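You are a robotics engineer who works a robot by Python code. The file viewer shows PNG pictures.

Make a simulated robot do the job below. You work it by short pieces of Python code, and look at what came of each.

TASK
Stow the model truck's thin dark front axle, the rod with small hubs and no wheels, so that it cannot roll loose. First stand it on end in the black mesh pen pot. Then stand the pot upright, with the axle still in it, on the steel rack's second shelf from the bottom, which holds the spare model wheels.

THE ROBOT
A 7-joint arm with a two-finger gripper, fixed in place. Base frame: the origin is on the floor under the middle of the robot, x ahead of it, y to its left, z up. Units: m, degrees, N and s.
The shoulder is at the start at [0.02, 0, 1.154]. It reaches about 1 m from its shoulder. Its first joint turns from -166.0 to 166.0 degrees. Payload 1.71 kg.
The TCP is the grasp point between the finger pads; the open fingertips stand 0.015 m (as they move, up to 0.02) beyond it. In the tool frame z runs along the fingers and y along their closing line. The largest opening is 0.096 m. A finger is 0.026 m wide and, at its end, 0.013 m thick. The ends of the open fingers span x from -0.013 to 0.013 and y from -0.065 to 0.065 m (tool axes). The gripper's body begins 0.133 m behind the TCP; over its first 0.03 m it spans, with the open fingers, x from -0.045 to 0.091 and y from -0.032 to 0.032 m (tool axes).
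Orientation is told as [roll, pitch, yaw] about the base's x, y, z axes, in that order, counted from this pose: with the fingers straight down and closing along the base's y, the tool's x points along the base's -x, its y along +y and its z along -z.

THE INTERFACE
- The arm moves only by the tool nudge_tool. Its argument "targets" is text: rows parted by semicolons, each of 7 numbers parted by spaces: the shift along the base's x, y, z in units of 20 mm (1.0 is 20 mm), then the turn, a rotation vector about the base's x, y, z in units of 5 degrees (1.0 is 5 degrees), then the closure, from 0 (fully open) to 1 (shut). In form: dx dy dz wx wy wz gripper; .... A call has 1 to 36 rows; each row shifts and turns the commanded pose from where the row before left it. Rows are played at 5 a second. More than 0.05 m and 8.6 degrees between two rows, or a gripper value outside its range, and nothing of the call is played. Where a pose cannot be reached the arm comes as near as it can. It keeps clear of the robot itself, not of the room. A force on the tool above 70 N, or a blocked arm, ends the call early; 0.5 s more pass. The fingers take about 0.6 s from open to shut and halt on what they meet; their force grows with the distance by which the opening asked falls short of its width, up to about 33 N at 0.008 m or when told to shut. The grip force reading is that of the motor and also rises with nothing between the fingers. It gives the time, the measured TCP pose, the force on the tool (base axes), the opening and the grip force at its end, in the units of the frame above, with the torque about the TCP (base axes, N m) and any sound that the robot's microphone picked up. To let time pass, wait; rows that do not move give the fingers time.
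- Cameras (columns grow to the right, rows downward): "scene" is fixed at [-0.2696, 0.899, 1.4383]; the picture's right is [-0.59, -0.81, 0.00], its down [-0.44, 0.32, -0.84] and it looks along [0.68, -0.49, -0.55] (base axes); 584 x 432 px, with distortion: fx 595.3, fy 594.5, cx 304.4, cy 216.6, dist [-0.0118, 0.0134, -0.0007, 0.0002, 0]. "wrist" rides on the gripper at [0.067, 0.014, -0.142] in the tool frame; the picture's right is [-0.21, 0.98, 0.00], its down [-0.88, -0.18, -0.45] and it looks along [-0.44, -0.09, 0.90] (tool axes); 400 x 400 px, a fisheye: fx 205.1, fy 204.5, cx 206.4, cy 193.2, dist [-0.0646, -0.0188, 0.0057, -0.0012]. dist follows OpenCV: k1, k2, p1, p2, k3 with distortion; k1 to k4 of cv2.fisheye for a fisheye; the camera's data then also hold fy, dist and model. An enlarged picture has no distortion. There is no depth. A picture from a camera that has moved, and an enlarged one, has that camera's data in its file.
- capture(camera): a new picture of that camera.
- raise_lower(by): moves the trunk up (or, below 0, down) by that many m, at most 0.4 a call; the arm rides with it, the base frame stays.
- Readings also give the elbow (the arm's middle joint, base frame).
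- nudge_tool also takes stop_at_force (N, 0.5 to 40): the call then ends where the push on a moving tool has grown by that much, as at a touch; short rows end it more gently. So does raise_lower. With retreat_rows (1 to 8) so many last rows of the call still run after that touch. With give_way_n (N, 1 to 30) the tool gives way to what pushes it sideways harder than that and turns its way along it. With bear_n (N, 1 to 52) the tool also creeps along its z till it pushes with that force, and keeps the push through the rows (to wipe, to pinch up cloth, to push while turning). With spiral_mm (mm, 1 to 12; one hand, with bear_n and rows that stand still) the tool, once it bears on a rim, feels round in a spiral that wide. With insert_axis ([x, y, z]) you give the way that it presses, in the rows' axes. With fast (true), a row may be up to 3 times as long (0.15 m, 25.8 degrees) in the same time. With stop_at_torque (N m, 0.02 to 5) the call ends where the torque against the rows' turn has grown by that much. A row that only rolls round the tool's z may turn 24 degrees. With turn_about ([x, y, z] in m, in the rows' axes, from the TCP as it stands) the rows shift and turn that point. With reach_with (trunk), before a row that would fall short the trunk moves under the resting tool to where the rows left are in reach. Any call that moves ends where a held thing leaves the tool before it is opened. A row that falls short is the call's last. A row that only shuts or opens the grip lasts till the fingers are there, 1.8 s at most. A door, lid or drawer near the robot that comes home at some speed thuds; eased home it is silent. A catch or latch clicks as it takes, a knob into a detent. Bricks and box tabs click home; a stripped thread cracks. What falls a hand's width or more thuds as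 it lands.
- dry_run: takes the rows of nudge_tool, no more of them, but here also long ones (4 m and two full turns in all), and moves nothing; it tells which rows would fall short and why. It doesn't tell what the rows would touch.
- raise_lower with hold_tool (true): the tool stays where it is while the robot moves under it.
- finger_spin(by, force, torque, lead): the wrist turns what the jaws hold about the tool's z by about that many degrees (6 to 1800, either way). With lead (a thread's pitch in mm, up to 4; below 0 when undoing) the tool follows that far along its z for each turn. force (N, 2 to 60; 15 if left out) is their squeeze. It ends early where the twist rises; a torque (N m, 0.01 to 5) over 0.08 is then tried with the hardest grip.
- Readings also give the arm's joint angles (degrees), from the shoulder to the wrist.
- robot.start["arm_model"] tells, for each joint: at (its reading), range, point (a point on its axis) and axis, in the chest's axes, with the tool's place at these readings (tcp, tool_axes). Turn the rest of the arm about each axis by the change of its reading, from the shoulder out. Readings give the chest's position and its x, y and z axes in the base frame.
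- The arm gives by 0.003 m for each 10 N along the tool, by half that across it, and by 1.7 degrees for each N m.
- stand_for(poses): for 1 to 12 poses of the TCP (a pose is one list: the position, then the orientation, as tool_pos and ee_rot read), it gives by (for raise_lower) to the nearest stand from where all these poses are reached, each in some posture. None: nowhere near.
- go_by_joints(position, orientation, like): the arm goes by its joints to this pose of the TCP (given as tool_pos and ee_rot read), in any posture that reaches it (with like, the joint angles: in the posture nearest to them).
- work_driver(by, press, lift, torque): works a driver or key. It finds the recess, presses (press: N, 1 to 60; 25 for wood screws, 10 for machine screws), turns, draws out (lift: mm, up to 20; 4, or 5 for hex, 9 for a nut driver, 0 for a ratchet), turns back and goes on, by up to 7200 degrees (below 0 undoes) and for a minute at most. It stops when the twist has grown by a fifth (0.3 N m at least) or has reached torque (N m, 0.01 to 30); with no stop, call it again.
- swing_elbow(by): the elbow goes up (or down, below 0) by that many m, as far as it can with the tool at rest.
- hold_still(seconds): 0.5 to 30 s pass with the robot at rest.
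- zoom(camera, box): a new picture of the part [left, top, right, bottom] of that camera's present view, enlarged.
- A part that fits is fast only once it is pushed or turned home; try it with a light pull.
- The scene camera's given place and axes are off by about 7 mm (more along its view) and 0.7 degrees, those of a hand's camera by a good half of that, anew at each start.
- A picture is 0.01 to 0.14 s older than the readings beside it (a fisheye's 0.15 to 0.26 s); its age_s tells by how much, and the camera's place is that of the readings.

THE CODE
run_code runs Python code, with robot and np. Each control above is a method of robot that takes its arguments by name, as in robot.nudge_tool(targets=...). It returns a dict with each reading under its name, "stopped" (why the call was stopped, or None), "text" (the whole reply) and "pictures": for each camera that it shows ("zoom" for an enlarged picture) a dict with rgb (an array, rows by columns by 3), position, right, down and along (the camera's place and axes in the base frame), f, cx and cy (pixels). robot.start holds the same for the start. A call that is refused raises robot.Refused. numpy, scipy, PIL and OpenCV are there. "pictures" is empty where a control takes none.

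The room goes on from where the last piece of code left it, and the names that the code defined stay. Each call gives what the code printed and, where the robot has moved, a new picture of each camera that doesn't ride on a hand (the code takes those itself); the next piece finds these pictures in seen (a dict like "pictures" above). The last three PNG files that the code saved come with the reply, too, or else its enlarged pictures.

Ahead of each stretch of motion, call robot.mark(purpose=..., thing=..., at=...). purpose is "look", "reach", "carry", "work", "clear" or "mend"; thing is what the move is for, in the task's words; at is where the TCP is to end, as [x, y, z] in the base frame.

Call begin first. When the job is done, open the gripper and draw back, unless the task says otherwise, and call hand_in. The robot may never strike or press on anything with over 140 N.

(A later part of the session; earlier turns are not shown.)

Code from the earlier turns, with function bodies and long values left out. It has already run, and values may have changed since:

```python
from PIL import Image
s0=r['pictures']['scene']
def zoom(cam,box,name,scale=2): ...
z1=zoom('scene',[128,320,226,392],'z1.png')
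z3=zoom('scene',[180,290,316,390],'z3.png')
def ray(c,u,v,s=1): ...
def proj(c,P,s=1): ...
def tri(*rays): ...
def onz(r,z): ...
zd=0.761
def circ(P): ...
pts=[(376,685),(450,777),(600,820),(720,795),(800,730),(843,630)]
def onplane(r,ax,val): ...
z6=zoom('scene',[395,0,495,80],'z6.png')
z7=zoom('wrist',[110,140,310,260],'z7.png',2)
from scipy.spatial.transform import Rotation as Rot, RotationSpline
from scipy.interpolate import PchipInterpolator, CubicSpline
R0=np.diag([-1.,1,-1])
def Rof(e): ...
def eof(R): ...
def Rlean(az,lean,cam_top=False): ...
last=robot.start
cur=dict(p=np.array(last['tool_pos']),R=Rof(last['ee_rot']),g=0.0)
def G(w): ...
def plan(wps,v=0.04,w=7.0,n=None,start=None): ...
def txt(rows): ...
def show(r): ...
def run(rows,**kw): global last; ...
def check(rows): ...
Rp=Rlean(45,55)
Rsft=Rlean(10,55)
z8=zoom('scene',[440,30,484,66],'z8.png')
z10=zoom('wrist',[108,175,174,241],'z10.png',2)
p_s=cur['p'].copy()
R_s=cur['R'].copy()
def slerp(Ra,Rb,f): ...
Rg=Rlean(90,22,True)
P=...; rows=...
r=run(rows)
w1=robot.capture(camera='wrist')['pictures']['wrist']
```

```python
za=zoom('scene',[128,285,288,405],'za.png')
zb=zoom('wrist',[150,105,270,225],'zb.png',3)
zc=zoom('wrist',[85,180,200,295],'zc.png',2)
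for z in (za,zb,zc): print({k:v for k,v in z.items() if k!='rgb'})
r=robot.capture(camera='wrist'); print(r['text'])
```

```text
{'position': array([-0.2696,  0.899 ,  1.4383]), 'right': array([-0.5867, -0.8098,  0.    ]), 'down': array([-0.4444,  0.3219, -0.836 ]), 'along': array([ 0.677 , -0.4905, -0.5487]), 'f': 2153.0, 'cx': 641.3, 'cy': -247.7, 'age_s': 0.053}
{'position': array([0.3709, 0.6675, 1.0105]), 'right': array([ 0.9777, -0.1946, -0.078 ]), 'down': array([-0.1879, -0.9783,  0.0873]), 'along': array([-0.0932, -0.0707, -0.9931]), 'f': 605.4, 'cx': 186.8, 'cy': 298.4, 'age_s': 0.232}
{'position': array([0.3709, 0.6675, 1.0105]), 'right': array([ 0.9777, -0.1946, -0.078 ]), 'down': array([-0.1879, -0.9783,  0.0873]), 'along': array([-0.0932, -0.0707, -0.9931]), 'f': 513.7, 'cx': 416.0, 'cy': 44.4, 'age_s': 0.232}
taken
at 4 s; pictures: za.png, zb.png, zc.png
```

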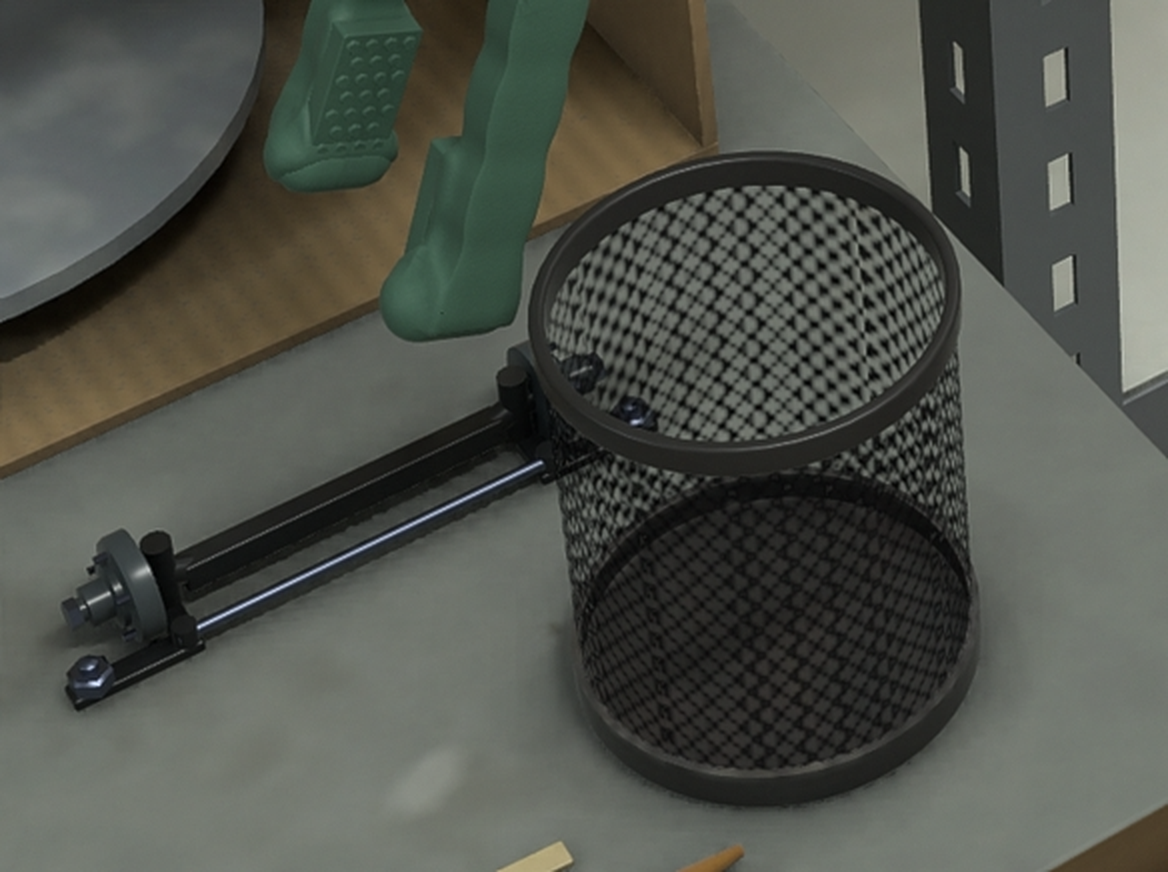

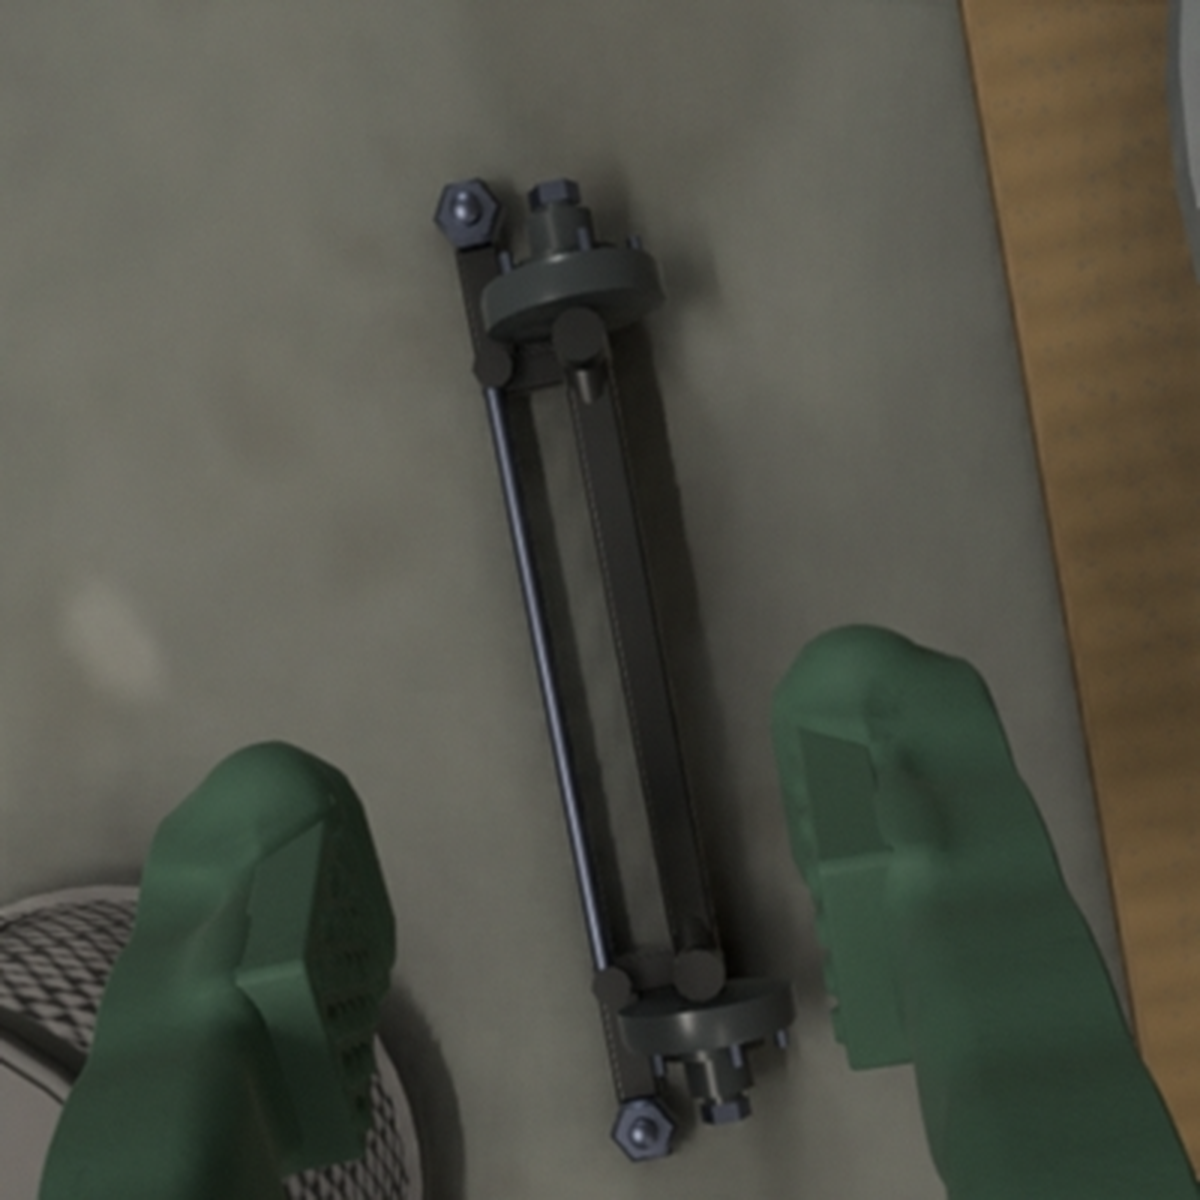

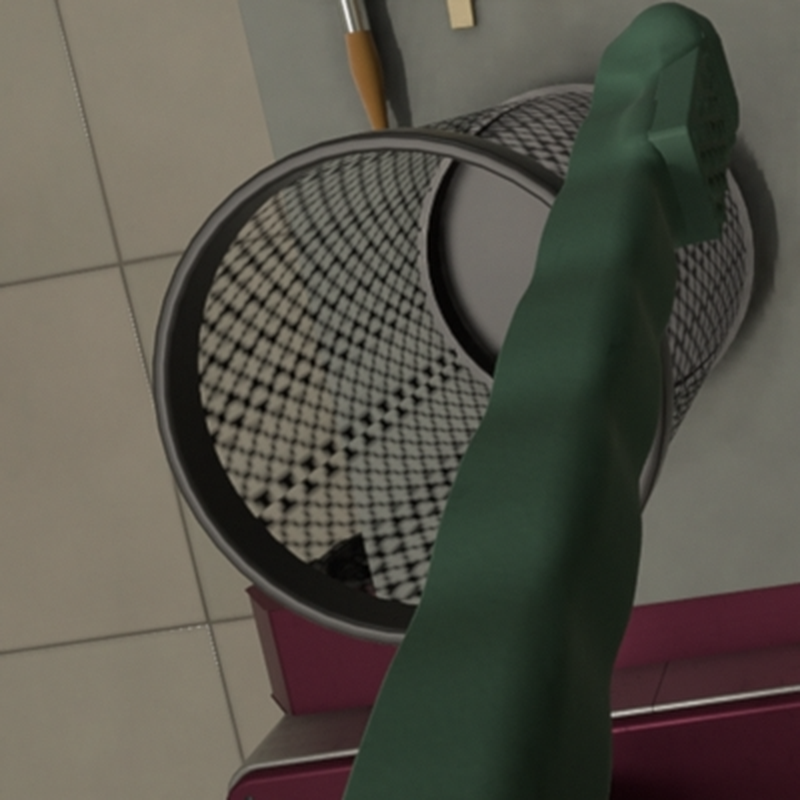

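```python
for n,a,b in [('nut near',(1028,256),(643,1133)),('nut far',(140,681),(466,207)),('king near',(833,207),(698,975)),('king far',(249,480),(578,333)),('ball near',(893,327),(612,988)),('ball far',(296,612),(491,367))]:
    print(n,tri(ray(z1,*a,2),ray(zb,*b,3)))
print('spot',tri(ray(za,428,780,2),ray(zb,112,640,3)))
print('stick end',tri(ray(za,567,852,2),ray(zc,462,27,2)),'brush',tri(ray(za,743,850,2),ray(zc,382,135,2)))
for n,a,b in [('+x finger pad top corner (cam side)',(345,36),(820,864)),('+x pad top corner far',(421,29),(853,1068)),('-x pad corner cam side',(431,141),(303,965))]:
    Pp,e=tri(ray(za,*a,2),ray(zb,*b,3)); print(n,Pp,cur['R'].T@(Pp-cur['p']),e)
def intool(c,u,v,s,zt):
    o,d=ray(c,u,v,s); o=cur['R'].T@(o-cur['p']); d=cur['R'].T@d; return o+d*(zt-o[2])/d[2]
for b in [(820,864),(853,1068),(303,965),(362,1158)]: print(intool(zb,*b,3,-0.02))
for zr in (0.858,0.861,0.864):
    print(zr,circ(np.array([onz(ray(za,*p,2),zr) for p in [(529,315),(600,197),(760,151),(900,190),(961,285),(890,400),(730,452),(590,415)]]))[:2],
      circ(np.array([onz(ray(zc,*p,2),zr) for p in [(153,380),(220,200),(390,128),(540,175),(670,420),(650,510),(380,643),(220,555)]]))[:2])
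print('bottom',circ(np.array([onz(ray(za,*p,2),zd) for p in [(578,690),(640,770),(760,804),(880,778),(950,720),(979,640)]]))[:2])
for n,b,z in [('rod far',(495,400),0.766),('rod near',(600,960),0.766),('beam far L',(566,400),.775),('beam far R',(618,395),.775),('beam near L',(668,930),.775),('beam near R',(717,925),.775),('hub near L',(620,1020),.772),('hub near R',(795,1005),.772)]:
    print(n,onz(ray(zb,*b,3),z))
```

```text
nut near (array([0.3532, 0.6188, 0.7685]), [0.0021, 0.0021])
nut far (array([0.354 , 0.7426, 0.7671]), [0.0012, 0.0012])
king near (array([0.365 , 0.6399, 0.7799]), [0.0021, 0.0021])
king far (array([0.3656, 0.7212, 0.7788]), [0.0014, 0.0014])
ball near (array([0.3529, 0.6388, 0.7675]), [0.0021, 0.0021])
ball far (array([0.3532, 0.7221, 0.7669]), [0.0015, 0.0015])
spot (array([0.2932, 0.6981, 0.7607]), [0.0015, 0.0015])
stick end (array([0.2603, 0.6843, 0.7622]), [0.0018, 0.0018]) brush (array([0.2365, 0.6603, 0.7684]), [0.0001, 0.0001])
+x finger pad top corner (cam side) [0.3783 0.6591 0.8747] [ 0.0077  0.0208 -0.0212] [0.0027, 0.0027]
+x pad top corner far [0.378  0.6429 0.8693] [-0.0093  0.0205 -0.0222] [0.003, 0.003]
-x pad corner cam side [0.3388 0.6594 0.8759] [ 0.0083 -0.0187 -0.0221] [0.003, 0.003]
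[ 0.0043  0.0202 -0.02  ]
[-0.0142  0.0201 -0.02  ]
[ 0.004  -0.0204 -0.02  ]
[-0.0144 -0.0206 -0.02  ]
0.858 (array([0.2833, 0.6261]), np.float64(0.04106792293259411)) (array([0.2803, 0.6216]), np.float64(0.04259249126833914))
0.861 (array([0.2805, 0.6275]), np.float64(0.04085561245733093)) (array([0.2821, 0.6225]), np.float64(0.04175460619420923))
0.864 (array([0.2776, 0.6289]), np.float64(0.04064330198206057)) (array([0.2839, 0.6234]), np.float64(0.040916721120081635))
bottom (array([0.2829, 0.6257]), np.float64(0.04098277081224145))
rod far [0.3522 0.7166 0.766 ]
rod near [0.3514 0.6406 0.766 ]
beam far L [0.3618 0.7129 0.775 ]
beam far R [0.3684 0.7121 0.775 ]
beam near L [0.3616 0.6438 0.775 ]
beam near R [0.368  0.6432 0.775 ]
hub near L [0.353  0.6329 0.772 ]
hub near R [0.376  0.6306 0.772 ]
at 4 s; pictures: none, as the robot has not moved
```

```python
dcam=np.array([0.0045,0.0,-0.001])
def fix(c,R=None):
    c=dict(c); c['position']=np.array(c['position'])+(cur['R'] if R is None else R)@dcam; return c
w1f,zbf,zcf=fix(w1),fix(zb),fix(zc)
def intool_x(c,u,v,s,xt):
    o,d=ray(c,u,v,s); o=cur['R'].T@(o-cur['p']); d=cur['R'].T@d; return o+d*(xt-o[0])/d[0]
for b in [(505,337),(525,385),(545,440),(570,515),(590,580),(625,660)]: print(intool_x(w1f,*b,2,0.008))
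for b in [(322,372),(305,435),(283,505),(262,580),(250,640)]: print(intool_x(w1f,*b,2,0.008))
for n,a,b in [('nut near',(1028,256),(643,1133)),('nut far',(140,681),(466,207)),('king near',(833,207),(698,975)),('king far',(249,480),(578,333)),('ball near',(893,327),(612,988)),('ball far',(296,612),(491,367)),('end far',(112,596),(553,192)),('end near',(972,190),(726,1110))]:
    print(n,tri(ray(z1,*a,2),ray(zbf,*b,3)))
print('spot',tri(ray(za,428,780,2),ray(zbf,112,640,3)))
def linetri(c1,a1,b1,s1,c2,a2,b2,s2,y):
    A=[];b=[]
    for c,a,bb,s in ((c1,a1,b1,s1),(c2,a2,b2,s2)):
        o,d1=ray(c,*a,s);_,d2=ray(c,*bb,s);n=np.cross(d1,d2);A.append(n);b.append(n@o)
    A.append([0,1,0]);b.append(y);return np.linalg.solve(np.array(A),np.array(b))
for y in (0.645,0.72):
    print('rod',linetri(z1,(320,619),(885,354),2,zbf,(495,400),(600,960),3,y),'beam top near edge',linetri(z1,(302,522),(810,283),2,zbf,(571,420),(668,920),3,y))
print(circ(np.array([onz(ray(zcf,*p,2),0.863) for p in [(153,380),(220,200),(390,128),(540,175),(670,420),(650,510),(380,643),(220,555)]]))[:2])
```

```text
[0.008  0.0393 0.014 ]
[ 0.008   0.0366 -0.0305]
[ 0.008   0.0345 -0.0616]
[ 0.008   0.0327 -0.0893]
[ 0.008   0.0318 -0.1068]
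[ 0.008   0.0334 -0.1259]
[ 0.008  -0.0408  0.0152]
[ 0.008  -0.036  -0.0366]
[ 0.008  -0.0346 -0.0708]
[ 0.008  -0.0336 -0.0964]
[ 0.008  -0.0324 -0.113 ]
nut near (array([0.3528, 0.6206, 0.769 ]), [0.0006, 0.0006])
nut far (array([0.3531, 0.7447, 0.7694]), [0.0008, 0.0008])
king near (array([0.3645, 0.6418, 0.7806]), [0.0004, 0.0004])
king far (array([0.3648, 0.7234, 0.7809]), [0.0005, 0.0005])
ball near (array([0.3524, 0.6407, 0.7683]), [0.0005, 0.0005])
ball far (array([0.3524, 0.7243, 0.7689]), [0.0004, 0.0004])
end far (array([0.3647, 0.7429, 0.7729]), [0.0008, 0.0008])
end near (array([0.3645, 0.6223, 0.7724]), [0.0005, 0.0005])
spot (array([0.2924, 0.7004, 0.7625]), [0.0003, 0.0003])
rod [0.3512 0.645  0.7657] beam top near edge [0.3617 0.645  0.7726]
rod [0.352  0.72   0.7661] beam top near edge [0.3618 0.72   0.7729]
(array([0.2818, 0.6261]), np.float64(0.041923937143334984))
at 4 s; pictures: none, as the robot has not moved
```

```python
robot.mark(purpose='reach',thing='front axle',at=[0.360,0.657,0.783])
g=G(0.030)
rows,P,R=plan([([0.360,0.657,0.792],Rg,g)],v=0.018)
r=run(rows)
rows=np.array([[0,0,-0.075,0,0,0,g]]*9+[[0,0,0.05,0,0,0,g]])
rows[0,:2]=(np.array([0.360,0.657])-cur['p'][:2])/0.02
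r=run(rows,stop_at_force=3,retreat_rows=1)
print(r['text'])
zd1=zoom('scene',[128,285,288,405],'za.png')
zd2=zoom('wrist',[140,70,280,240],'zb.png',2)
```

```text
{'stopped': None, 'time': 6.8, 'tool_pos': [0.3619, 0.6553, 0.7927], 'ee_rot': [0.1, 22.2, -90.1], 'ft_force': [-0.3, 0.3, -0.1], 'torque': [0.02, 0.0, 0.01], 'width': 0.0308, 'gripper_force': 0.2, 'joint angles': [-61.7, 69.4, -3.2, 68.4, 30.8, 25.3, 125.0], 'elbow': [0.2058, 0.3424, 1.2595], 'chest position': [0.0194, -0.0006, 1.1527]}
{'stopped': "stopped in row 10: the force on the tool changed by as much as was asked; the commanded pose now lies on the row's line, as far along as the tool got", 'time': 9.3, 'tool_pos': [0.3588, 0.658, 0.7807], 'ee_rot': [0.0, 22.2, -90.1], 'ft_force': [-0.3, 0.3, -0.1], 'torque': [0.03, 0.01, -0.01], 'width': 0.03, 'gripper_force': 0.0, 'joint angles': [-61.7, 70.7, -3.0, 67.4, 31.0, 24.9, 124.8], 'elbow': [0.208, 0.3429, 1.2514], 'chest position': [0.0194, -0.0005, 1.1527]}
time: 9.3
tool_pos: [0.3588, 0.658, 0.7807]
ee_rot: [0.0, 22.2, -90.1]
ft_force: [-0.3, 0.3, -0.1]
torque: [0.03, 0.01, -0.01]
width: 0.03
gripper_force: 0.0
joint angles: [-61.7, 70.7, -3.0, 67.4, 31.0, 24.9, 124.8]
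elbow: [0.208, 0.3429, 1.2514]
joints allow a turn about the tool's z of: [60.0, -350.0]
trunk travel left (down, up): [-0.233, 0.153]
chest position: [0.0194, -0.0005, 1.1527]
chest axes: [[0.9999, 0.0, -0.0165], [0.0, 1.0, -0.0001], [0.0165, 0.0001, 0.9999]]
stopped in row 10: the force on the tool changed by as much as was asked; the commanded pose now lies on the row's line, as far along as the tool got
at 9 s; pictures: scene, za.png, zb.png
```

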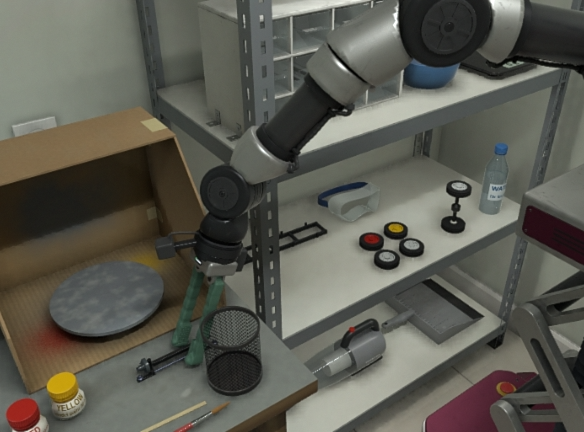

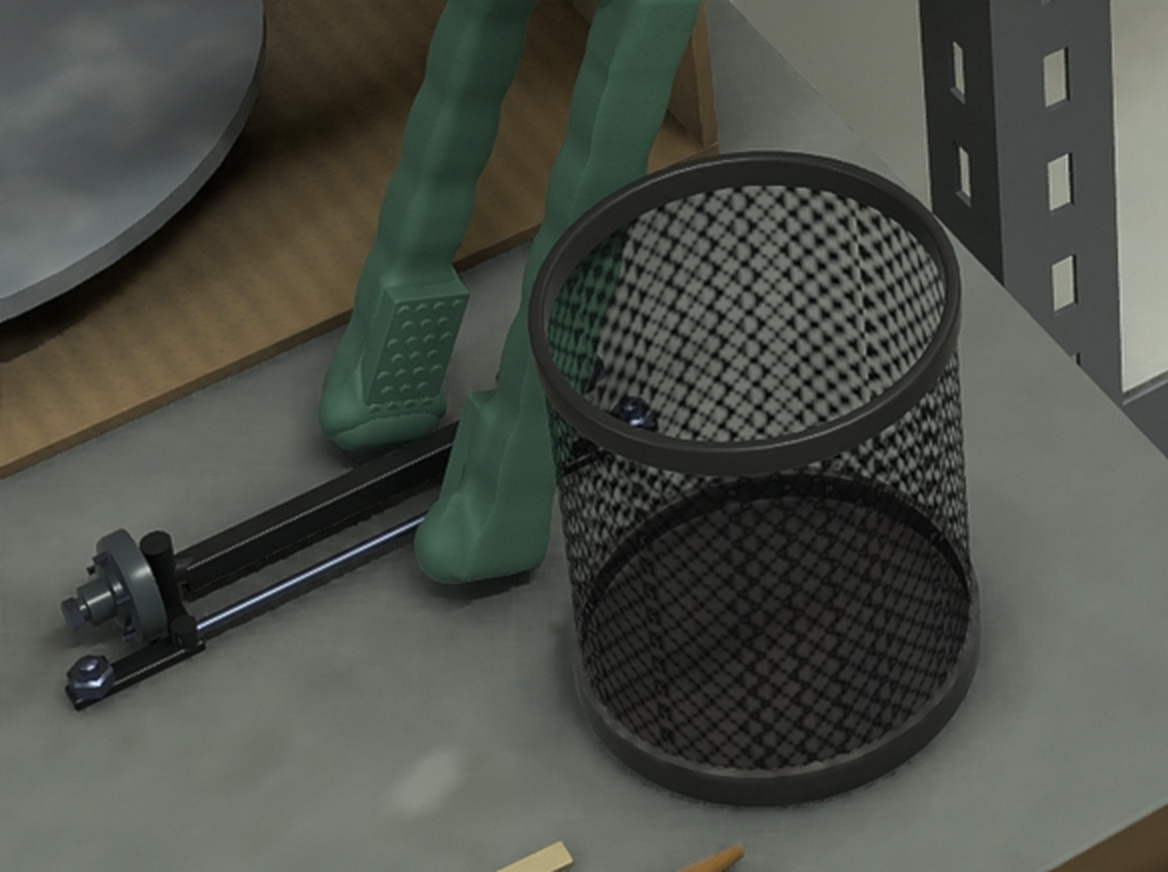

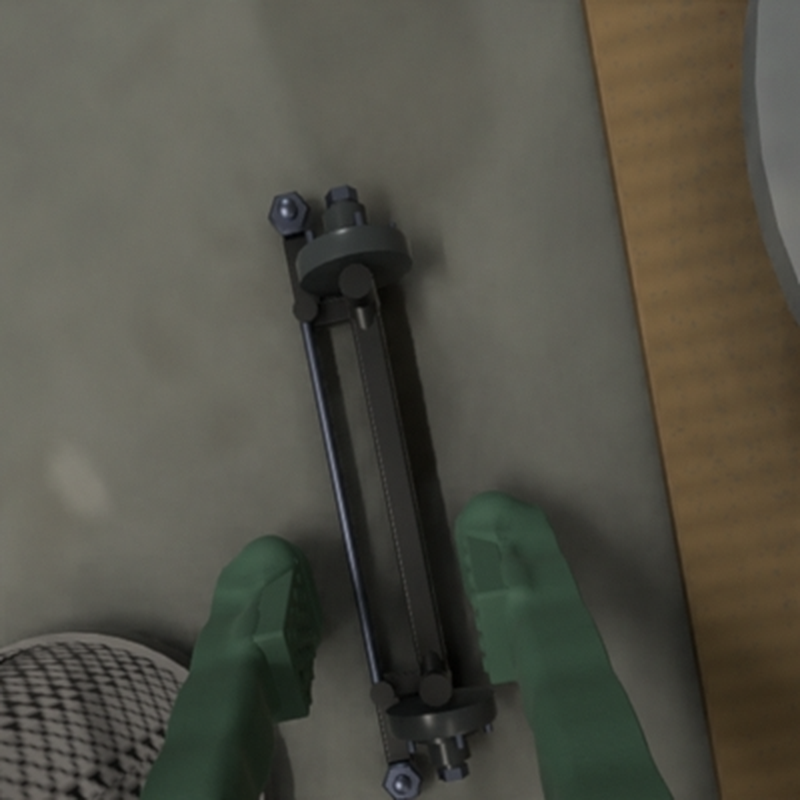

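```python
rows=np.array([[0,0,0,0,0,0,G(0.02)],[0,0,0,0,0,0,G(0.013)],[0,0,0,0,0,0,1.0],[0,0,0,0,0,0,1.0]])
r=run(rows)
ze1=zoom('scene',[128,320,226,392],'za.png')
ze2=zoom('wrist',[140,90,280,240],'zb.png',2)
```

```text
{'stopped': None, 'time': 10.9, 'tool_pos': [0.3591, 0.6592, 0.7888], 'ee_rot': [-0.2, 22.3, -90.2], 'ft_force': [-1.2, -1.0, 12.4], 'torque': [-0.03, 0.12, -0.02], 'width': 0.0081, 'gripper_force': 8.2, 'joint angles': [-61.8, 70.2, -3.2, 67.3, 31.0, 25.6, 125.1], 'elbow': [0.207, 0.3444, 1.2518], 'chest position': [0.0184, -0.0008, 1.1532]}
at 11 s; pictures: scene, za.png, zb.png
```

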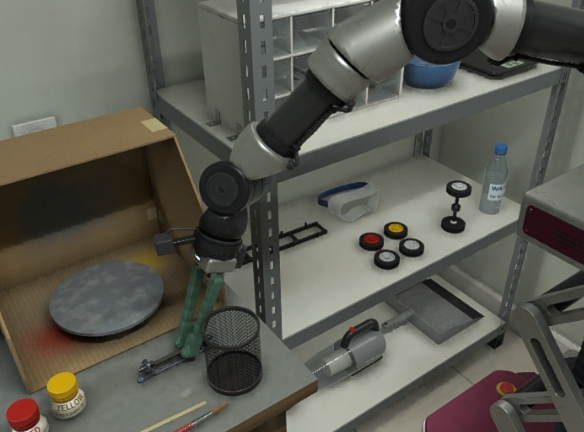

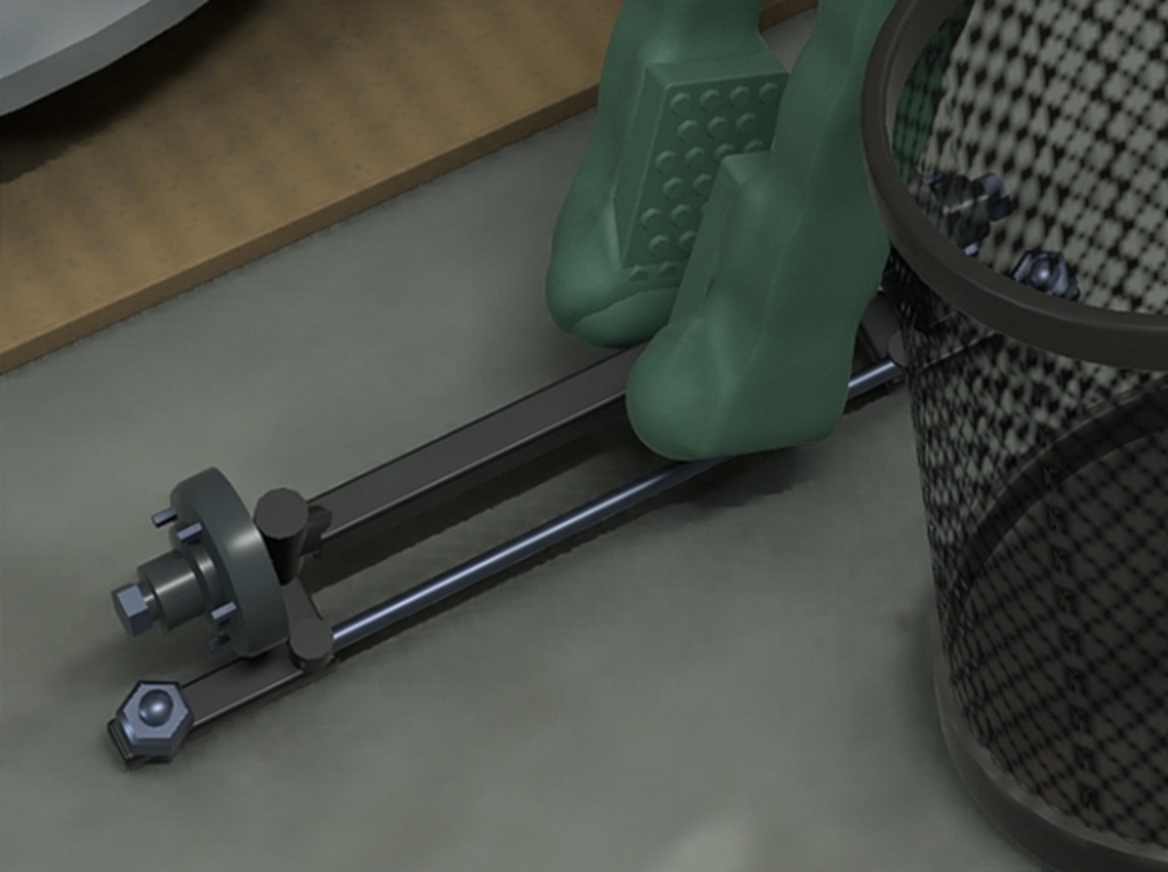

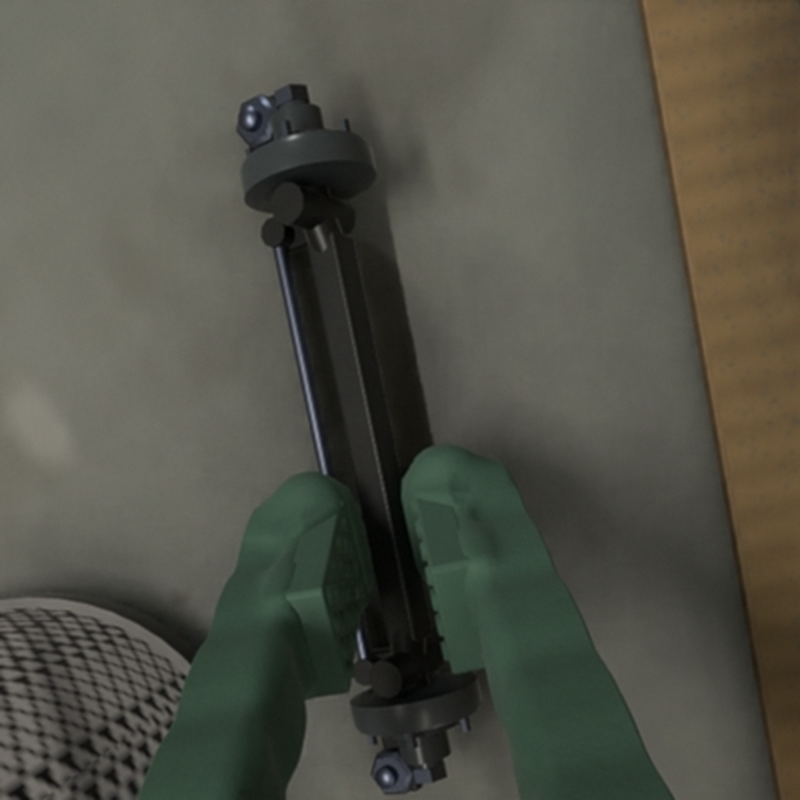

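```python
def tl(c,u,v,s,p,R,ax,val):
    o,d=ray(c,u,v,s); o=R.T@(o-p); d=R.T@d; return o+d*(val-o[ax])/d[ax]
for n,uv,x in [('pad top +x',(640,320),.0092),('pad top -x',(462,262),-.0081),('pad bot +x',(655,638),.0092),('pad bot -x',(478,580),-.0081),('chamfer top mid',(560,652),0.0005),('chamfer +x end',(712,742),0.0095),('chamfer -x end',(465,655),-0.0085),('chamfer bottom',(575,748),0.0005),('tip',(630,772),0.0005)]:
    print(n,tl(z8,*uv,2,p_s,R_s,0,x))
ze2f=fix(ze2)
for n,a,b in [('nut far',(156,706),(252,118)),('nut near',(1045,270),(388,774)),('king far',(282,513),(287,203)),('ball far',(311,637),(275,235)),('end far',(130,607),(292,97)),('+pad top',(666,85),(425,567)),('+pad bot',(622,266),(418,503)),('-pad top',(724,158),(325,590))]:
    Pp,e=tri(ray(ze1,*a,2),ray(ze2f,*b,2)); print(n,Pp,cur['R'].T@(Pp-cur['p']),e)
zf=zoom('wrist',[175,155,241,221],'zb.png',3)
print(last['text'])
```

```text
pad top +x [ 0.0092 -0.0437 -0.0285]
pad top -x [-0.0081 -0.0436 -0.0286]
pad bot +x [ 0.0092 -0.0508 -0.0031]
pad bot -x [-0.0081 -0.0506 -0.0031]
chamfer top mid [ 0.0005 -0.0508  0.0003]
chamfer +x end [ 0.0095 -0.059   0.0064]
chamfer -x end [-0.0085 -0.0508  0.0029]
chamfer bottom [ 0.0005 -0.0542  0.0084]
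tip [ 0.0005 -0.0611  0.0116]
nut far [0.3487 0.745  0.7694] [ 0.072  -0.0105  0.0506] [0.0012, 0.0012]
nut near [0.3504 0.6196 0.7679] [-0.0446 -0.0086  0.0044] [0.0005, 0.0005]
king far [0.354  0.7237 0.7847] [ 0.0581 -0.0053  0.0282] [0.001, 0.001]
ball far [0.3488 0.7243 0.7678] [ 0.0522 -0.0104  0.0442] [0.0006, 0.0006]
end far [0.3575 0.7433 0.7779] [ 0.0736 -0.0017  0.042 ] [0.0013, 0.0013]
+pad top [0.367  0.661  0.8108] [ 0.0101  0.0078 -0.0197] [0.0002, 0.0002]
+pad bot [0.3668 0.6703 0.7848] [0.0088 0.0077 0.0079] [0.0003, 0.0003]
-pad top [0.3518 0.6605 0.81  ] [ 0.0092 -0.0074 -0.0191] [0.0003, 0.0003]
time: 10.9
tool_pos: [0.3591, 0.6592, 0.7888]
ee_rot: [-0.2, 22.3, -90.2]
ft_force: [-1.2, -1.0, 12.4]
mean force: [-0.55, -0.39, 4.32]
torque: [-0.03, 0.12, -0.02]
width: 0.0081
gripper_force: 8.2
joint angles: [-61.8, 70.2, -3.2, 67.3, 31.0, 25.6, 125.1]
elbow: [0.207, 0.3444, 1.2518]
joints allow a turn about the tool's z of: [60.0, -350.0]
trunk travel left (down, up): [-0.233, 0.153]
chest position: [0.0184, -0.0008, 1.1532]
chest axes: [[0.9999, 0.0, -0.016], [0.0, 1.0, 0.0008], [0.016, -0.0008, 0.9999]]
at 11 s; pictures: zb.png
```

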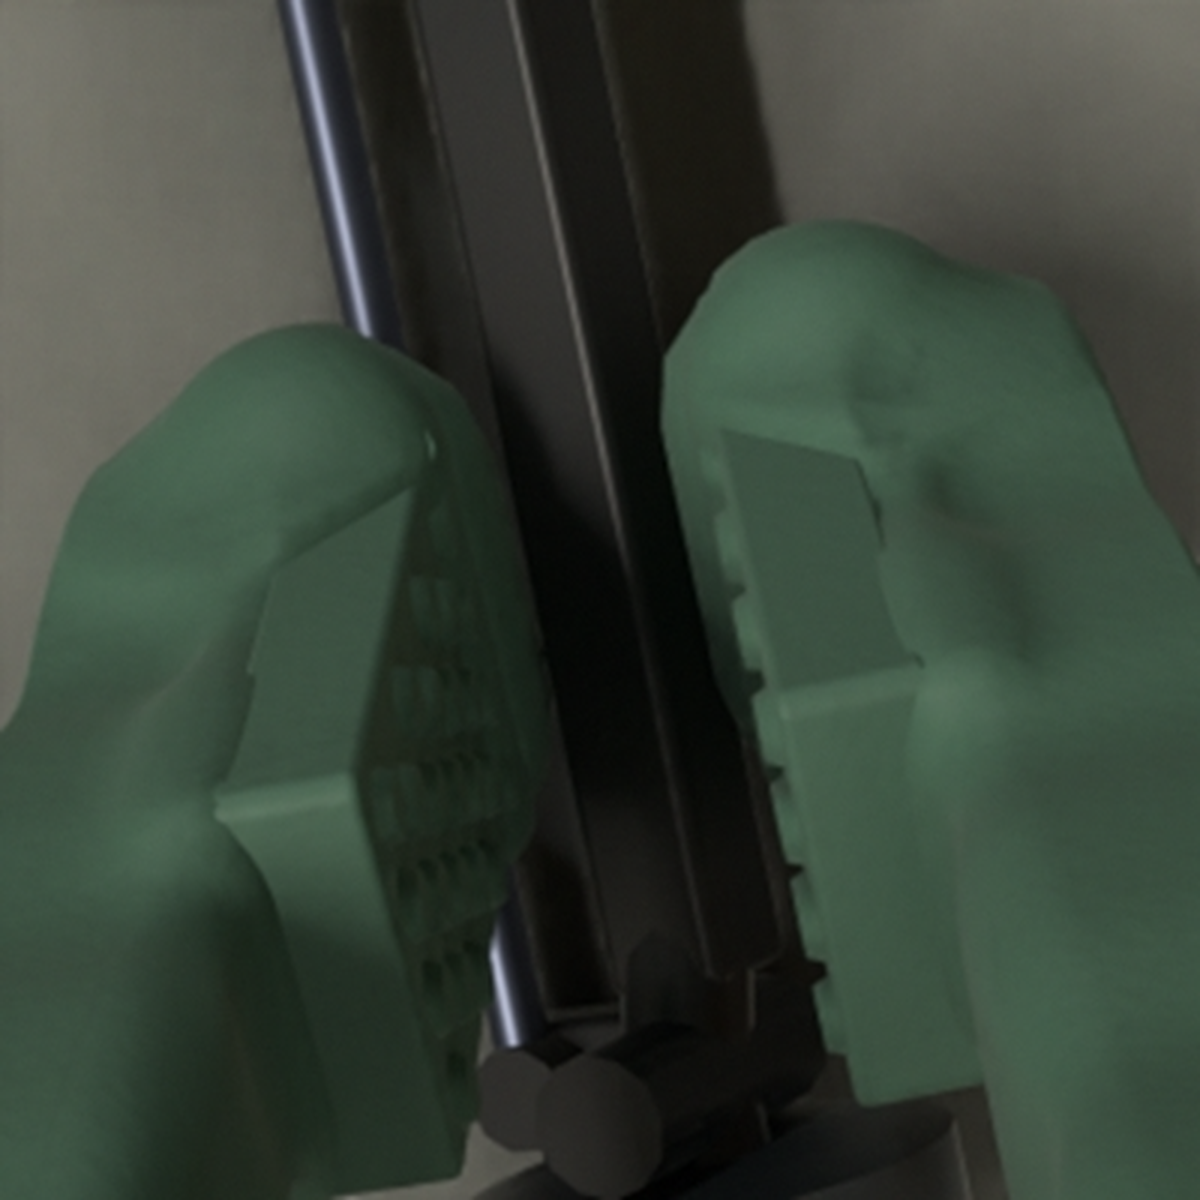

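```python
r=robot.hold_still(seconds=0.5); show(r)
cur['p']=np.array(r['tool_pos']);cur['R']=Rof(r['ee_rot'])
zf=zoom('wrist',[175,155,241,221],'zb.png',2)
ze1=zoom('scene',[128,320,226,392],'za.png')
```

```text
{'stopped': None, 'time': 11.4, 'tool_pos': [0.3592, 0.6593, 0.7888], 'ee_rot': [-0.2, 22.3, -90.2], 'ft_force': [-1.0, -1.2, 11.8], 'torque': [-0.01, 0.13, -0.01], 'width': 0.0081, 'gripper_force': 7.7, 'joint angles': [-61.8, 70.2, -3.2, 67.3, 31.0, 25.6, 125.1], 'elbow': [0.207, 0.3444, 1.2518], 'chest position': [0.0184, -0.0008, 1.1532]}
at 11 s; pictures: scene, zb.png, za.png
```

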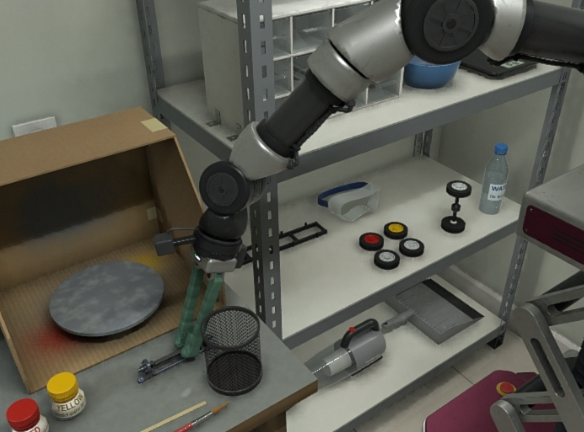

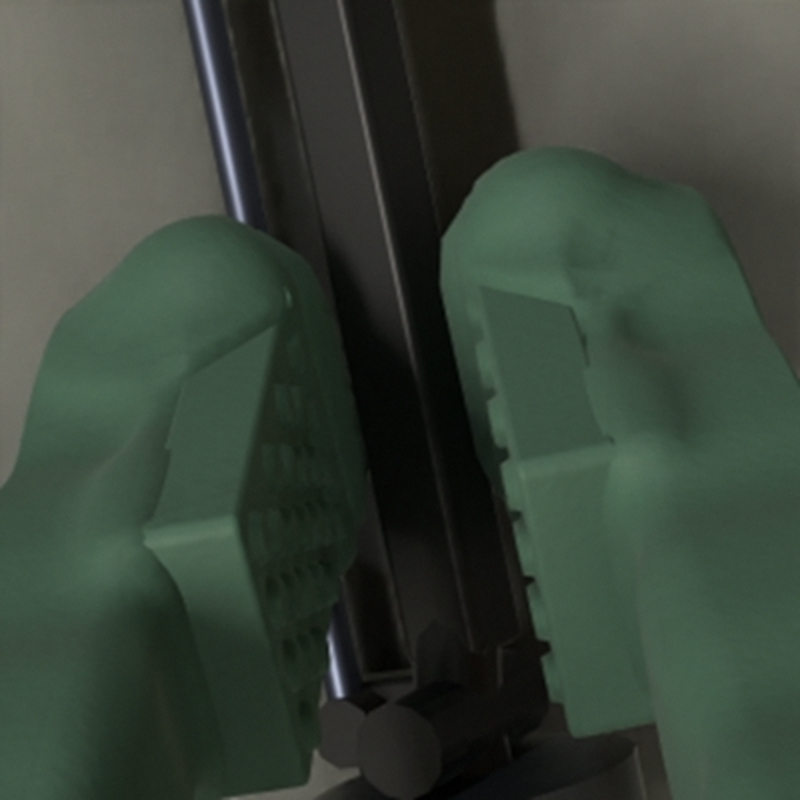

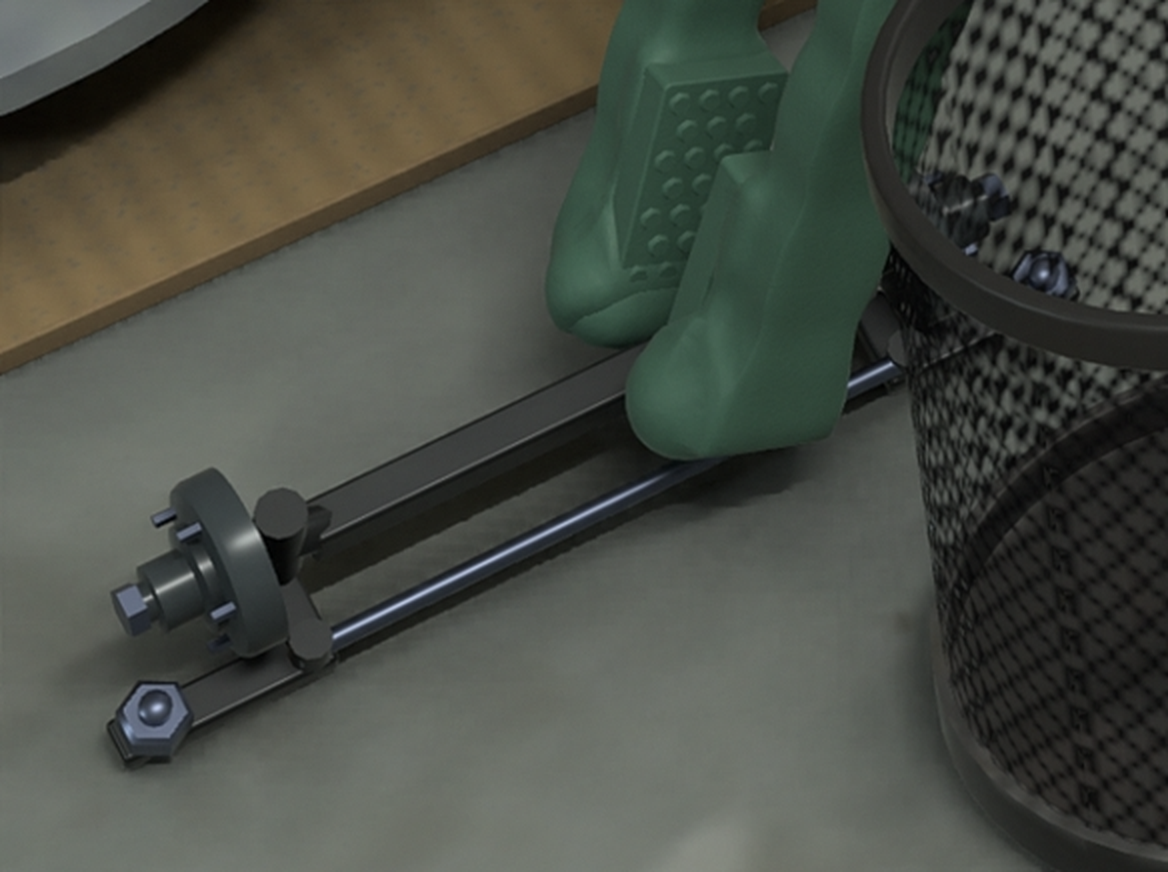

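```python
robot.mark(purpose='carry',thing='front axle',at=[0.29,0.635,0.86])
rows=np.array([[0,0,0.15,0,0,0,1],[0,0,0.25,0,0,0,1],[0.03,0,0.35,0,0,0,1],[0.03,0,0.35,0,0,0,1]])
r=run(rows)
zg1=zoom('scene',[128,310,226,382],'za.png')
zg2=zoom('wrist',[140,90,280,240],'zb.png',2)
zf=zoom('wrist',[175,155,241,221],'zc.png',2)
```

```text
{'stopped': None, 'time': 12.6, 'tool_pos': [0.3579, 0.6593, 0.8029], 'ee_rot': [0.0, 22.1, -90.0], 'ft_force': [0.2, 0.6, -1.0], 'torque': [0.0, -0.03, -0.05], 'width': 0.0081, 'gripper_force': 7.8, 'joint angles': [-62.3, 68.3, -3.9, 68.5, 30.8, 26.4, 125.6], 'elbow': [0.2026, 0.3459, 1.2676], 'chest position': [0.0199, -0.0006, 1.1527]}
at 13 s; pictures: scene, za.png, zb.png, zc.png
```

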